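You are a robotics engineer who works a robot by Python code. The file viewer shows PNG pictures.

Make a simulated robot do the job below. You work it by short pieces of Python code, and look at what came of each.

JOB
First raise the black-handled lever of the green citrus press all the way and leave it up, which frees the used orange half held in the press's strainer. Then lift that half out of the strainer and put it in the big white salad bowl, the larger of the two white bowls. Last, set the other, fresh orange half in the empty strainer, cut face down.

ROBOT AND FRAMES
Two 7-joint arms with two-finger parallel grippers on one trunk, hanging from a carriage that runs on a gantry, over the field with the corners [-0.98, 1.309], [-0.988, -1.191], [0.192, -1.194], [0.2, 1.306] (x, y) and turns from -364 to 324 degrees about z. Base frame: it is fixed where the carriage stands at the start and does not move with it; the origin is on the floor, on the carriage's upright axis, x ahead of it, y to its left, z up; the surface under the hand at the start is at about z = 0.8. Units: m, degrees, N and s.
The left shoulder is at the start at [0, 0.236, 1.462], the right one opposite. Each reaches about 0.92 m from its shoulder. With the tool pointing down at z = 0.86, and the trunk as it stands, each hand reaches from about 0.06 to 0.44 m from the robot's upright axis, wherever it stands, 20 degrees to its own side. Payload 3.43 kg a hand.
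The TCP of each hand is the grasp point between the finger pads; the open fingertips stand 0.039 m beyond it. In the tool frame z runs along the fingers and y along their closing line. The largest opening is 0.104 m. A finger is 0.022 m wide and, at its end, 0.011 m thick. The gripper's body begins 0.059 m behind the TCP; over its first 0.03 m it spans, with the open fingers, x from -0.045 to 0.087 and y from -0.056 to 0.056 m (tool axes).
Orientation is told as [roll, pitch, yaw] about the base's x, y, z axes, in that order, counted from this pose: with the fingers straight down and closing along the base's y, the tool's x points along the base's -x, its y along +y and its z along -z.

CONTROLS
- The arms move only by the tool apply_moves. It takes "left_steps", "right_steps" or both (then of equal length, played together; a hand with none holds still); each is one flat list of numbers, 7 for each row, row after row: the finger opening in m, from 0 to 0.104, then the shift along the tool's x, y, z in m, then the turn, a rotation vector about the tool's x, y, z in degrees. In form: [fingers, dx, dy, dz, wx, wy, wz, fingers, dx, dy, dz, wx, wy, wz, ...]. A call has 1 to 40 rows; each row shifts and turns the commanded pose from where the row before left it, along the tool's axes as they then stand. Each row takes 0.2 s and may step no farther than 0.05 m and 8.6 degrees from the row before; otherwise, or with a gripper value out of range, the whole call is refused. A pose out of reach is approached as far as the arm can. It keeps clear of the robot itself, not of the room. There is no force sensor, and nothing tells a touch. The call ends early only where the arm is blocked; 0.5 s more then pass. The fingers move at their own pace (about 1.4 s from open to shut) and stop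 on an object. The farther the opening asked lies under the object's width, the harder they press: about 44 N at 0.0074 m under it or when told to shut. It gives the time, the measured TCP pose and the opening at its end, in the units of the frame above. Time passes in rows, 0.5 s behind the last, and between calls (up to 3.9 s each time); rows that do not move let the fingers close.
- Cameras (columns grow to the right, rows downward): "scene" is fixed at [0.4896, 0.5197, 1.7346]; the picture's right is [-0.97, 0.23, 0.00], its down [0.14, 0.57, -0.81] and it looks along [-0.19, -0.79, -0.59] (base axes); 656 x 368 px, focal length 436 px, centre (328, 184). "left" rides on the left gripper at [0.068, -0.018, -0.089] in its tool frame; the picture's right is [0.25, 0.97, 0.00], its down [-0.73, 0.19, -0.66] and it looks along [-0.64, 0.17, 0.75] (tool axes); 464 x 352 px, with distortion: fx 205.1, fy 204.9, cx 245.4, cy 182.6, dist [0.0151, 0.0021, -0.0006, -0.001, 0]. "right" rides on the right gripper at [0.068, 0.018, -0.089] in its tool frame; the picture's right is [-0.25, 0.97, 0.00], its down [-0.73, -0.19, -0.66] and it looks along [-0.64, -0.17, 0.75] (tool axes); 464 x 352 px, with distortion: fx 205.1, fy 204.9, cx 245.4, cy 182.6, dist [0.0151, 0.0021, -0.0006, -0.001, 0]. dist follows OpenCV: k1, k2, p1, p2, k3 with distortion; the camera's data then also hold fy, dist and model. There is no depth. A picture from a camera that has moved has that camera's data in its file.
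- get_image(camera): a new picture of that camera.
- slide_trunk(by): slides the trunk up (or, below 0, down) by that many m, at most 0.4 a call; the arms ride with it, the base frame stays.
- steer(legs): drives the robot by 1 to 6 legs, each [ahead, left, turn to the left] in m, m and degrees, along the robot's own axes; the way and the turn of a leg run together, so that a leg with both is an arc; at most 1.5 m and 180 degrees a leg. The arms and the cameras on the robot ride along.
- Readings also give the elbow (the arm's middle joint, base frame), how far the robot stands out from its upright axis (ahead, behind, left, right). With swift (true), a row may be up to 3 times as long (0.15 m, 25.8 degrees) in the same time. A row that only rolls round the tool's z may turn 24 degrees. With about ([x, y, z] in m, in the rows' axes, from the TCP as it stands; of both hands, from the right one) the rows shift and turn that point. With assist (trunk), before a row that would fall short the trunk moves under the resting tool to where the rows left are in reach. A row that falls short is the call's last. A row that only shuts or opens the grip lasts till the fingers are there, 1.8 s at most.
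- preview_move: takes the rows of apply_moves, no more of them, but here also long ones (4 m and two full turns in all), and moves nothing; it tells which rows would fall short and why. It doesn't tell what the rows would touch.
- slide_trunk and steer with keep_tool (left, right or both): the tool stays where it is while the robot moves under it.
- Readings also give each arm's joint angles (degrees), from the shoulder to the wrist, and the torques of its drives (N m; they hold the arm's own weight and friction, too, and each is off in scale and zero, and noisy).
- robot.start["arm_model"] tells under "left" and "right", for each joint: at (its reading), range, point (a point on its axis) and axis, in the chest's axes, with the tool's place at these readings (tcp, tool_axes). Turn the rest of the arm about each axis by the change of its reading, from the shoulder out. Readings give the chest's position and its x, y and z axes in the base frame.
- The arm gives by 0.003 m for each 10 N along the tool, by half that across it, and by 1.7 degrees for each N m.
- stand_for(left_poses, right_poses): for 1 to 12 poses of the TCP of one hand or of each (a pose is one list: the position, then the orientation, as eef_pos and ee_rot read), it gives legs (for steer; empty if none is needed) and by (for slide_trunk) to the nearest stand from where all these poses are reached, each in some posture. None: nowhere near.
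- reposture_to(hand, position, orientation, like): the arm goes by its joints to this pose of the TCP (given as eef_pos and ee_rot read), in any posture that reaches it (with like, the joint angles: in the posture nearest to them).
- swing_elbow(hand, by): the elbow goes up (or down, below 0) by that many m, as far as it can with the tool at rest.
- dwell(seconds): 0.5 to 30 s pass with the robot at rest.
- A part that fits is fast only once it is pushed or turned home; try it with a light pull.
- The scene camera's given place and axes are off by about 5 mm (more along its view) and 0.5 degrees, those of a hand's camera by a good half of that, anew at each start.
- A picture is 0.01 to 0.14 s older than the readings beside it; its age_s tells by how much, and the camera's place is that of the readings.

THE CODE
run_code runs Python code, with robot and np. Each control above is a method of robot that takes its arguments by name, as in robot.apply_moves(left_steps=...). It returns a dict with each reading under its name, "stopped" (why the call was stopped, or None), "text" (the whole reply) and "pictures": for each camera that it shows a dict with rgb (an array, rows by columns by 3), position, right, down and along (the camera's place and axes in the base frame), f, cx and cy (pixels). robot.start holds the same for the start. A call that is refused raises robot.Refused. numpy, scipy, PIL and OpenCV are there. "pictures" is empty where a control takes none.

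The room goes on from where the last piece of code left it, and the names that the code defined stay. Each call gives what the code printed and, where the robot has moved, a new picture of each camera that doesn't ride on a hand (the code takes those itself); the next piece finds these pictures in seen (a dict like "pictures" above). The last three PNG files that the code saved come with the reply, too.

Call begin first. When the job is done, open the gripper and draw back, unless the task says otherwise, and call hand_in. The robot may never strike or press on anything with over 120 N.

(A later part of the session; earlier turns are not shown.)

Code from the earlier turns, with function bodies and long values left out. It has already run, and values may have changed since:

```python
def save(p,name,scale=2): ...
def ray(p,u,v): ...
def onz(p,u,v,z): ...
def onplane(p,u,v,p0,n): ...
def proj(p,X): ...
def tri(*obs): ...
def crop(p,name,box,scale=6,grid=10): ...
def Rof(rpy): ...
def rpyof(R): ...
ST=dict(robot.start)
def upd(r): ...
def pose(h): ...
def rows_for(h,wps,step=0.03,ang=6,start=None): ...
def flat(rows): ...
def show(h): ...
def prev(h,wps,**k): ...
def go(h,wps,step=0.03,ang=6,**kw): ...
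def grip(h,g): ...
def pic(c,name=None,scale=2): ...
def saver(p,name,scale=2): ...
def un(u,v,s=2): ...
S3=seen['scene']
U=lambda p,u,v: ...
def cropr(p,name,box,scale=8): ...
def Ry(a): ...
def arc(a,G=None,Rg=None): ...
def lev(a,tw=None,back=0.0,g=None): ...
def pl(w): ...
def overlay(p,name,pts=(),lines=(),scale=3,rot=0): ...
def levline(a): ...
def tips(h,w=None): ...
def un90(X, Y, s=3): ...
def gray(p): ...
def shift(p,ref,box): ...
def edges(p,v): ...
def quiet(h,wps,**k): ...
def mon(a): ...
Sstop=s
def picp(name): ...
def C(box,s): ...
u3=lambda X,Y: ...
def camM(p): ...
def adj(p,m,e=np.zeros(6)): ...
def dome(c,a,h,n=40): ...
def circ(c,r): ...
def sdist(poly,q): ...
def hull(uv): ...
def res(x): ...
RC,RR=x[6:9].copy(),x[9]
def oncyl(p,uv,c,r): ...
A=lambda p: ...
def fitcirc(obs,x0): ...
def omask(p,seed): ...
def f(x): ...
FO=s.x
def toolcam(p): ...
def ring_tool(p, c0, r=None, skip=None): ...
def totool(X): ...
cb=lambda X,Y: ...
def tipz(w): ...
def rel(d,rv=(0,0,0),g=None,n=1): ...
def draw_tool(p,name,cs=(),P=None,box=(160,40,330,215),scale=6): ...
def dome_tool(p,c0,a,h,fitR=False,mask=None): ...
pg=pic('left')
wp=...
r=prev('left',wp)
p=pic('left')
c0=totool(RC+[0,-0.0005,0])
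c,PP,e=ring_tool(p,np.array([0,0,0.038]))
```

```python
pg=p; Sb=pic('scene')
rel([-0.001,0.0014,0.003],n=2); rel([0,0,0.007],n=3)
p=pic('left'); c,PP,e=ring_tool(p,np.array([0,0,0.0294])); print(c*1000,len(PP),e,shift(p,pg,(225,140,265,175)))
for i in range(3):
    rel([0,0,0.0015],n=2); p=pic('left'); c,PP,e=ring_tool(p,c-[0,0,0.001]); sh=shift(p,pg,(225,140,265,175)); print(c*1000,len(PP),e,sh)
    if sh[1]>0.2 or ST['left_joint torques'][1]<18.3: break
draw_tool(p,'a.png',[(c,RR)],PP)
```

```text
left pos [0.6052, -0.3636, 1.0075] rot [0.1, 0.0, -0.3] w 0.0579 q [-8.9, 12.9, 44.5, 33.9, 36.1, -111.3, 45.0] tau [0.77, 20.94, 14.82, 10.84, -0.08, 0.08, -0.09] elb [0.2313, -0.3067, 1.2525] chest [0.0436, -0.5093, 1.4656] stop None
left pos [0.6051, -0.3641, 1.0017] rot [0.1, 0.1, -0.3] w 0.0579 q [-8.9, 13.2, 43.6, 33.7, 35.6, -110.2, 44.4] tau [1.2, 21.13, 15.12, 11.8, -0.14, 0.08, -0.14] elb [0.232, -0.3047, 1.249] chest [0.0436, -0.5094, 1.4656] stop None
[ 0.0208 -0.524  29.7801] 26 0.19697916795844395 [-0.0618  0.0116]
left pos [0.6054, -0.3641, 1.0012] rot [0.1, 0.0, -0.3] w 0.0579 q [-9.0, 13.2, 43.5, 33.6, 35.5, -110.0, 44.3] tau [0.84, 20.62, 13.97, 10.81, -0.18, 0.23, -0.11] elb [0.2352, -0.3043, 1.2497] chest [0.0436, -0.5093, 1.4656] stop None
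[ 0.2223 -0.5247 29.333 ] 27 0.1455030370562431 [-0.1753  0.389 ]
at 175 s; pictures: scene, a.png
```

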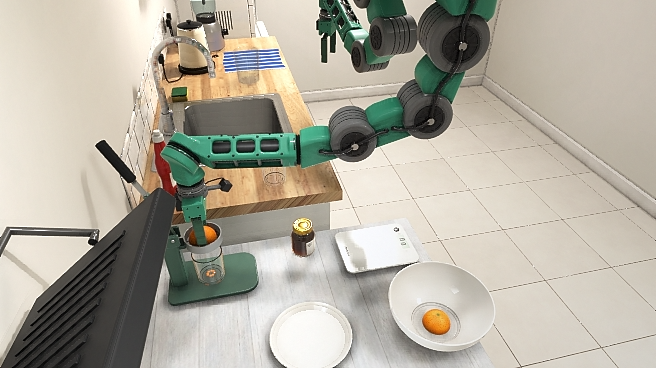

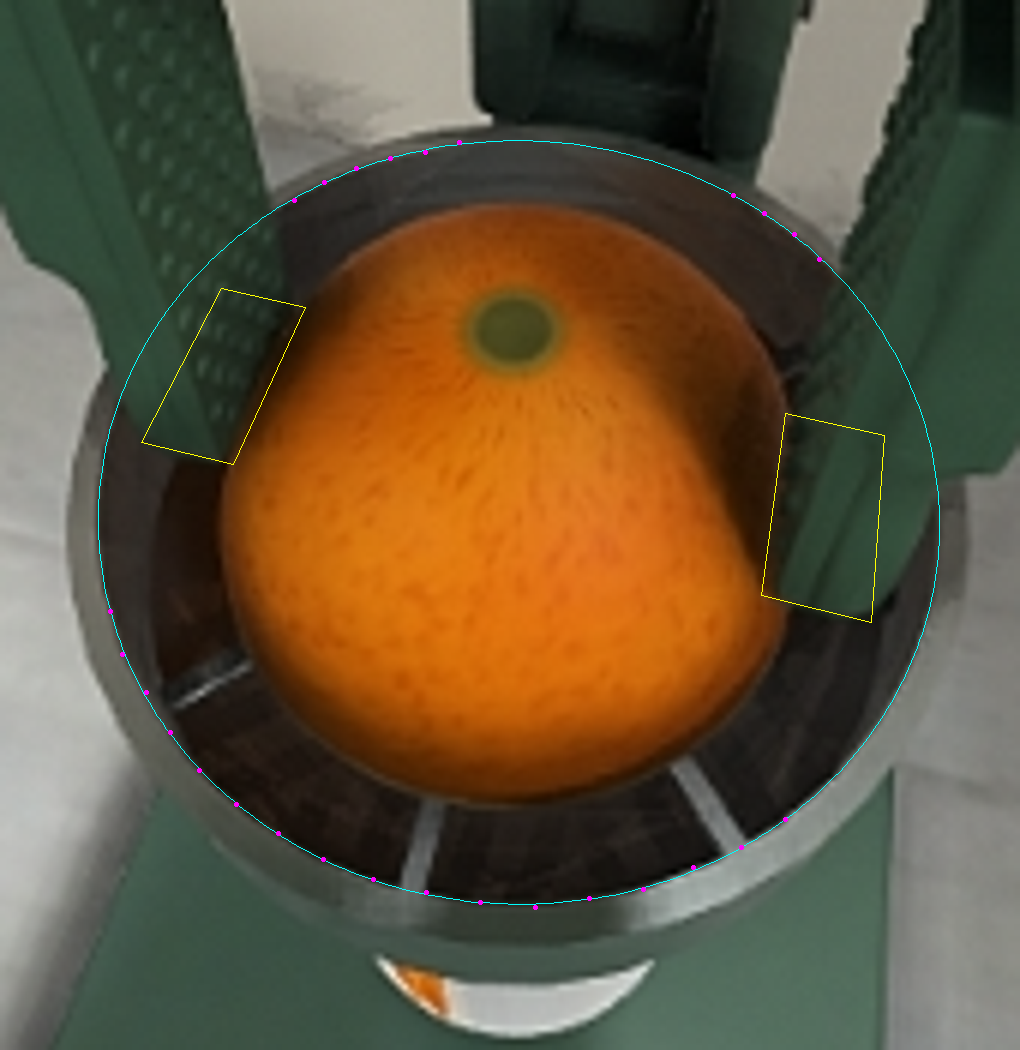

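```python
rel([0,-0.0003,-0.0008],n=1)
grip('left',0.0635); upd(robot.dwell(seconds=0.8)); show('left')
p=pic('left'); print(dome_tool(p,np.array([0,0,0.044]),FO[3],FO[4]))
rel([0,0,-0.006],n=4)
p=pic('left'); print(dome_tool(p,np.array([0,0,0.049]),FO[3],FO[4])); c,PP,e=ring_tool(p,np.array([0,0,0.0355])); print(c*1000)
draw_tool(p,'a.png',[(c,RR)],PP); print(shift(pic('scene'),Sb,(190,255,262,300)))
```

```text
left pos [0.6037, -0.365, 1.0002] rot [0.1, 0.1, -0.3] w 0.0579 q [-9.0, 13.2, 43.6, 33.6, 35.5, -110.1, 44.5] tau [0.42, 19.77, 14.11, 11.29, 0.19, 0.13, -0.11] elb [0.234, -0.3057, 1.2505] chest [0.0437, -0.5092, 1.4656] stop None
left pos [0.6037, -0.3651, 1.0001] rot [0.1, 0.2, -0.4] w 0.0629 q [-9.1, 13.2, 43.5, 33.6, 35.4, -110.1, 44.4] tau [1.63, 20.49, 14.09, 11.47, -0.05, -0.04, -0.05] elb [0.234, -0.3057, 1.2505] chest [0.0437, -0.5093, 1.4656] stop None
left pos [0.6037, -0.3651, 1.0002] rot [0.0, 0.1, -0.3] w 0.0629 q [-9.0, 13.2, 43.5, 33.6, 35.4, -110.1, 44.4] tau [0.93, 20.66, 14.13, 10.82, -0.1, 0.04, -0.08] elb [0.234, -0.3057, 1.2505] chest [0.0437, -0.5093, 1.4656] stop None
(array([-0.0003,  0.0003,  0.0424]), np.float64(0.5936550154403705))
left pos [0.6055, -0.3651, 1.0067] rot [0.1, 0.1, -0.3] w 0.0629 q [-9.0, 12.9, 44.3, 33.8, 35.9, -111.0, 44.9] tau [1.08, 20.19, 15.06, 10.81, 0.04, -0.08, -0.1] elb [0.2325, -0.3035, 1.2516] chest [0.0437, -0.5093, 1.4656] stop None
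(array([0.0001, 0.0002, 0.0479]), np.float64(0.27521285294880304))
[ 0.4143  0.1457 35.2866]
[0.0004 0.0006]
at 179 s; pictures: scene, a.png
```

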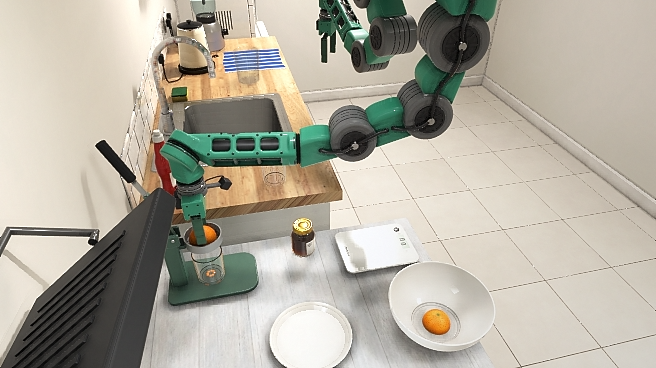

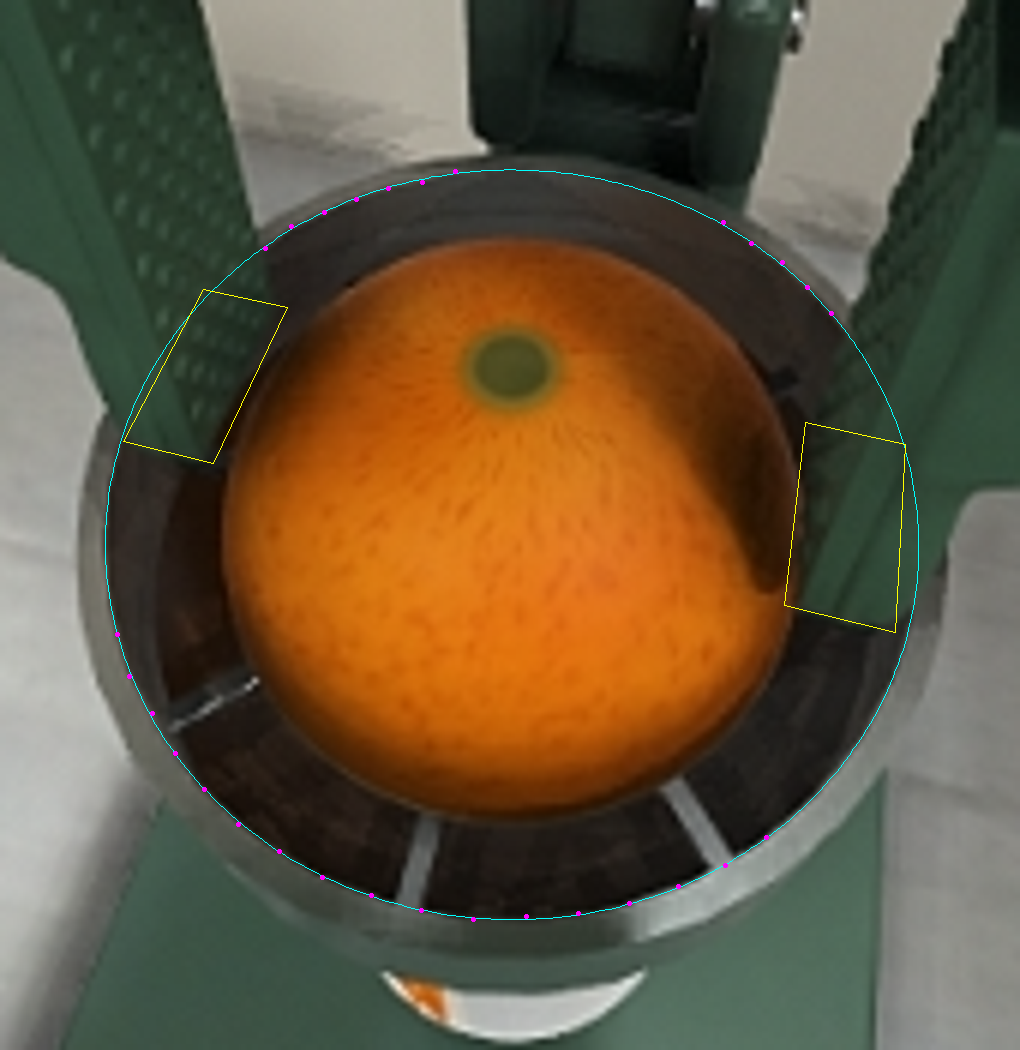

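```python
rel([0,0,-0.04],n=4)
go('left',[([0.54,-0.362,1.06],[0,-10,-3],0.104),([0.515,-0.36,1.0],[0,-48,-10],0.104)],step=0.02,ang=4)
upd(robot.dwell(seconds=0.5))
L22=picp('22'); saver(L22,'a.png',3)
```

```text
left pos [0.604, -0.3644, 1.0453] rot [0.1, 0.1, -0.3] w 0.0629 q [-9.1, 11.1, 49.4, 35.7, 40.0, -118.7, 49.0] tau [1.32, 20.77, 15.23, 11.2, 0.17, -0.16, -0.18] elb [0.2338, -0.3058, 1.2566] chest [0.0429, -0.5099, 1.4625] stop None
left pos [0.5157, -0.3615, 0.9997] rot [-0.2, -48.3, -9.6] w 0.1038 q [-10.5, -40.1, 44.0, 85.5, 11.6, -47.9, 13.9] tau [1.84, 5.81, 10.57, 12.28, -0.08, 0.98, -0.13] elb [-0.0094, -0.2667, 1.1842] chest [0.0426, -0.511, 1.4674] stop None
at 184 s; pictures: scene, a.png
```

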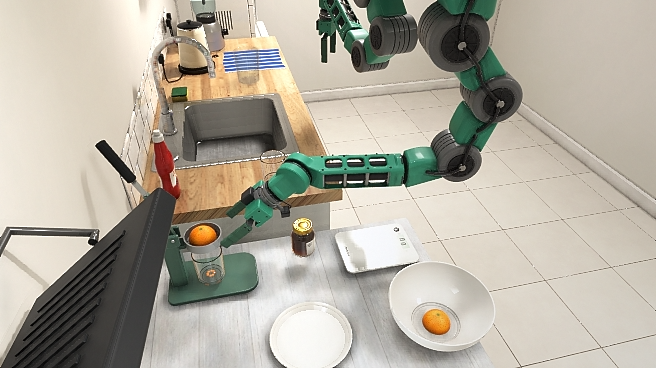

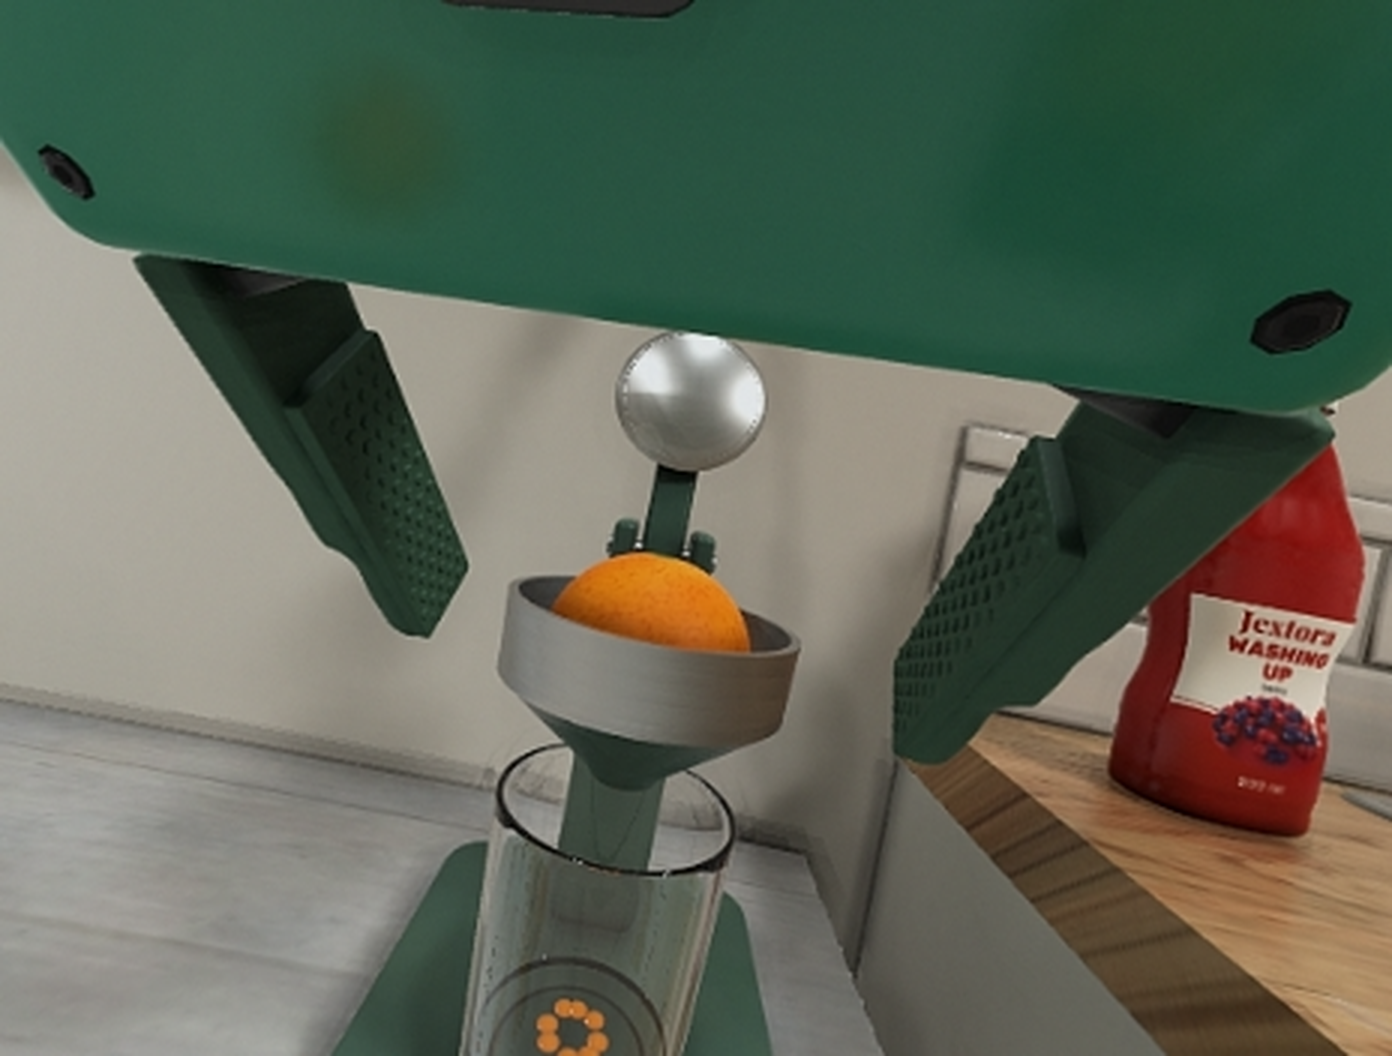

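```python
go('left',[([0.47,-0.33,1.08],[0,-25,0]),([0.40,-0.28,1.12],[0,-10,0])])
r=upd(robot.steer(legs=[[-0.40,0.1,0]])); show('left')
upd(robot.dwell(seconds=3))
s=pic('scene'); save(s,'s.png',3)
for n,b in dict(press=(190,255,262,300),jar=(288,214,318,260),scale=(335,220,420,262),bowl=(388,262,410,345),plate=(320,305,356,366),glass=(258,146,288,176),bottle=(148,128,182,186)).items(): print(n,shift(s,S3,b).round(2))
print('lever',shift(s,Sstop,(88,134,112,154)).round(2))
```

```text
left pos [0.4021, -0.2808, 1.1236] rot [0.3, -10.2, -0.4] w 0.1038 q [-0.9, -55.4, 74.5, 91.7, 43.6, -125.3, 44.7] tau [1.17, 6.17, 11.93, 11.23, 0.01, 0.0, -0.1] elb [-0.0027, -0.2746, 1.2363] chest [0.0427, -0.5111, 1.4674] stop None
left pos [0.0021, -0.1779, 1.1211] rot [0.5, -10.2, -0.4] w 0.1038 q [-1.0, -55.4, 74.5, 91.5, 43.6, -125.4, 44.8] tau [0.97, 5.32, 11.46, 10.73, 0.0, 0.26, -0.07] elb [-0.3978, -0.1728, 1.2349] chest [-0.3568, -0.4082, 1.4666] stop None
press [0.05 0.24]
jar [0.   0.16]
scale [-0.   0.4]
bowl [0.04 0.11]
plate [-0.01  0.25]
glass [-0.73 -0.18]
bottle [ 0.06 -0.08]
lever [ 0.   -0.04]
at 192 s; pictures: scene, s.png
```

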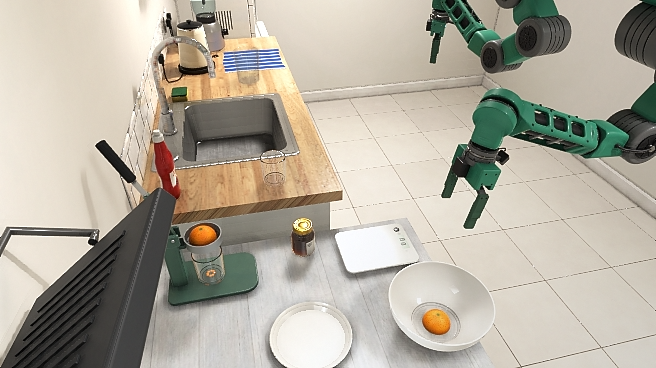

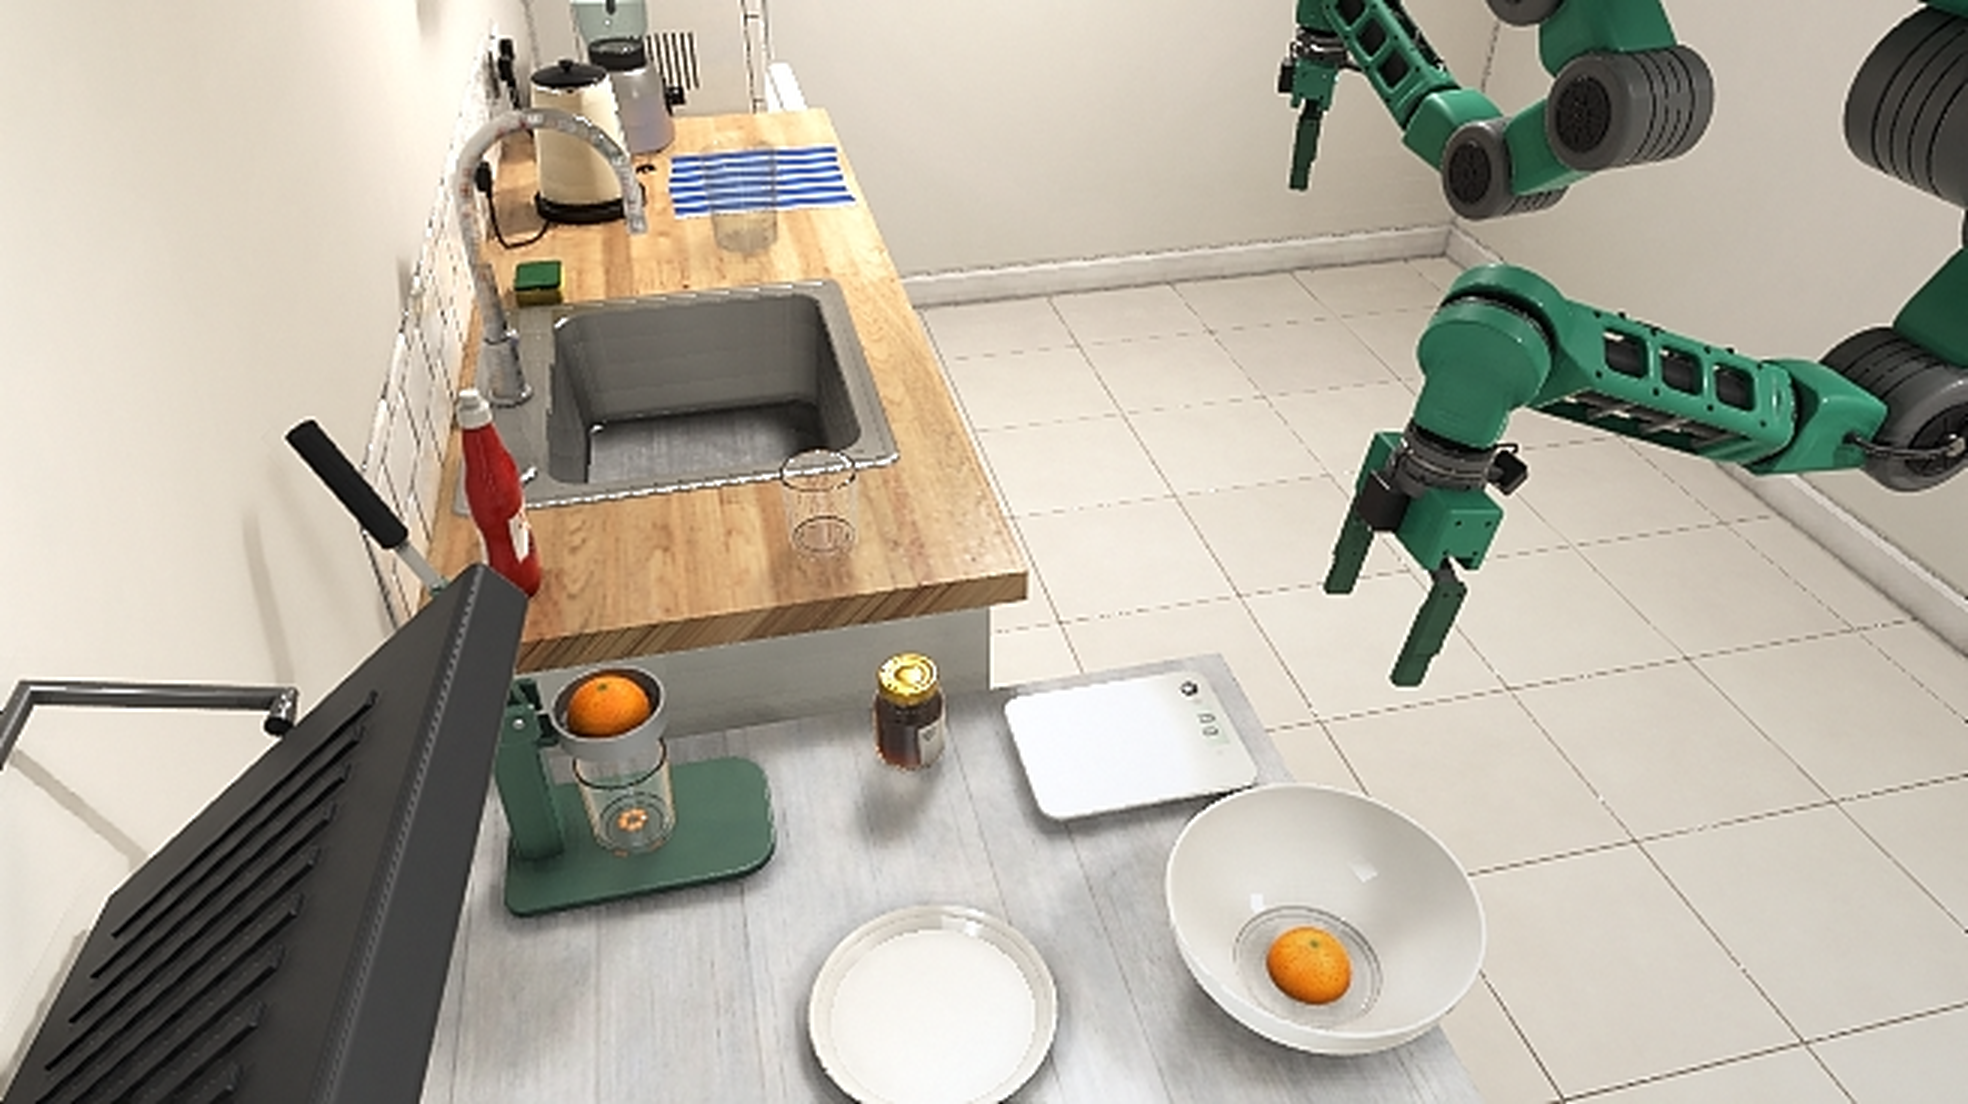

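Request:
hand_in()

```text
Handed in.
```

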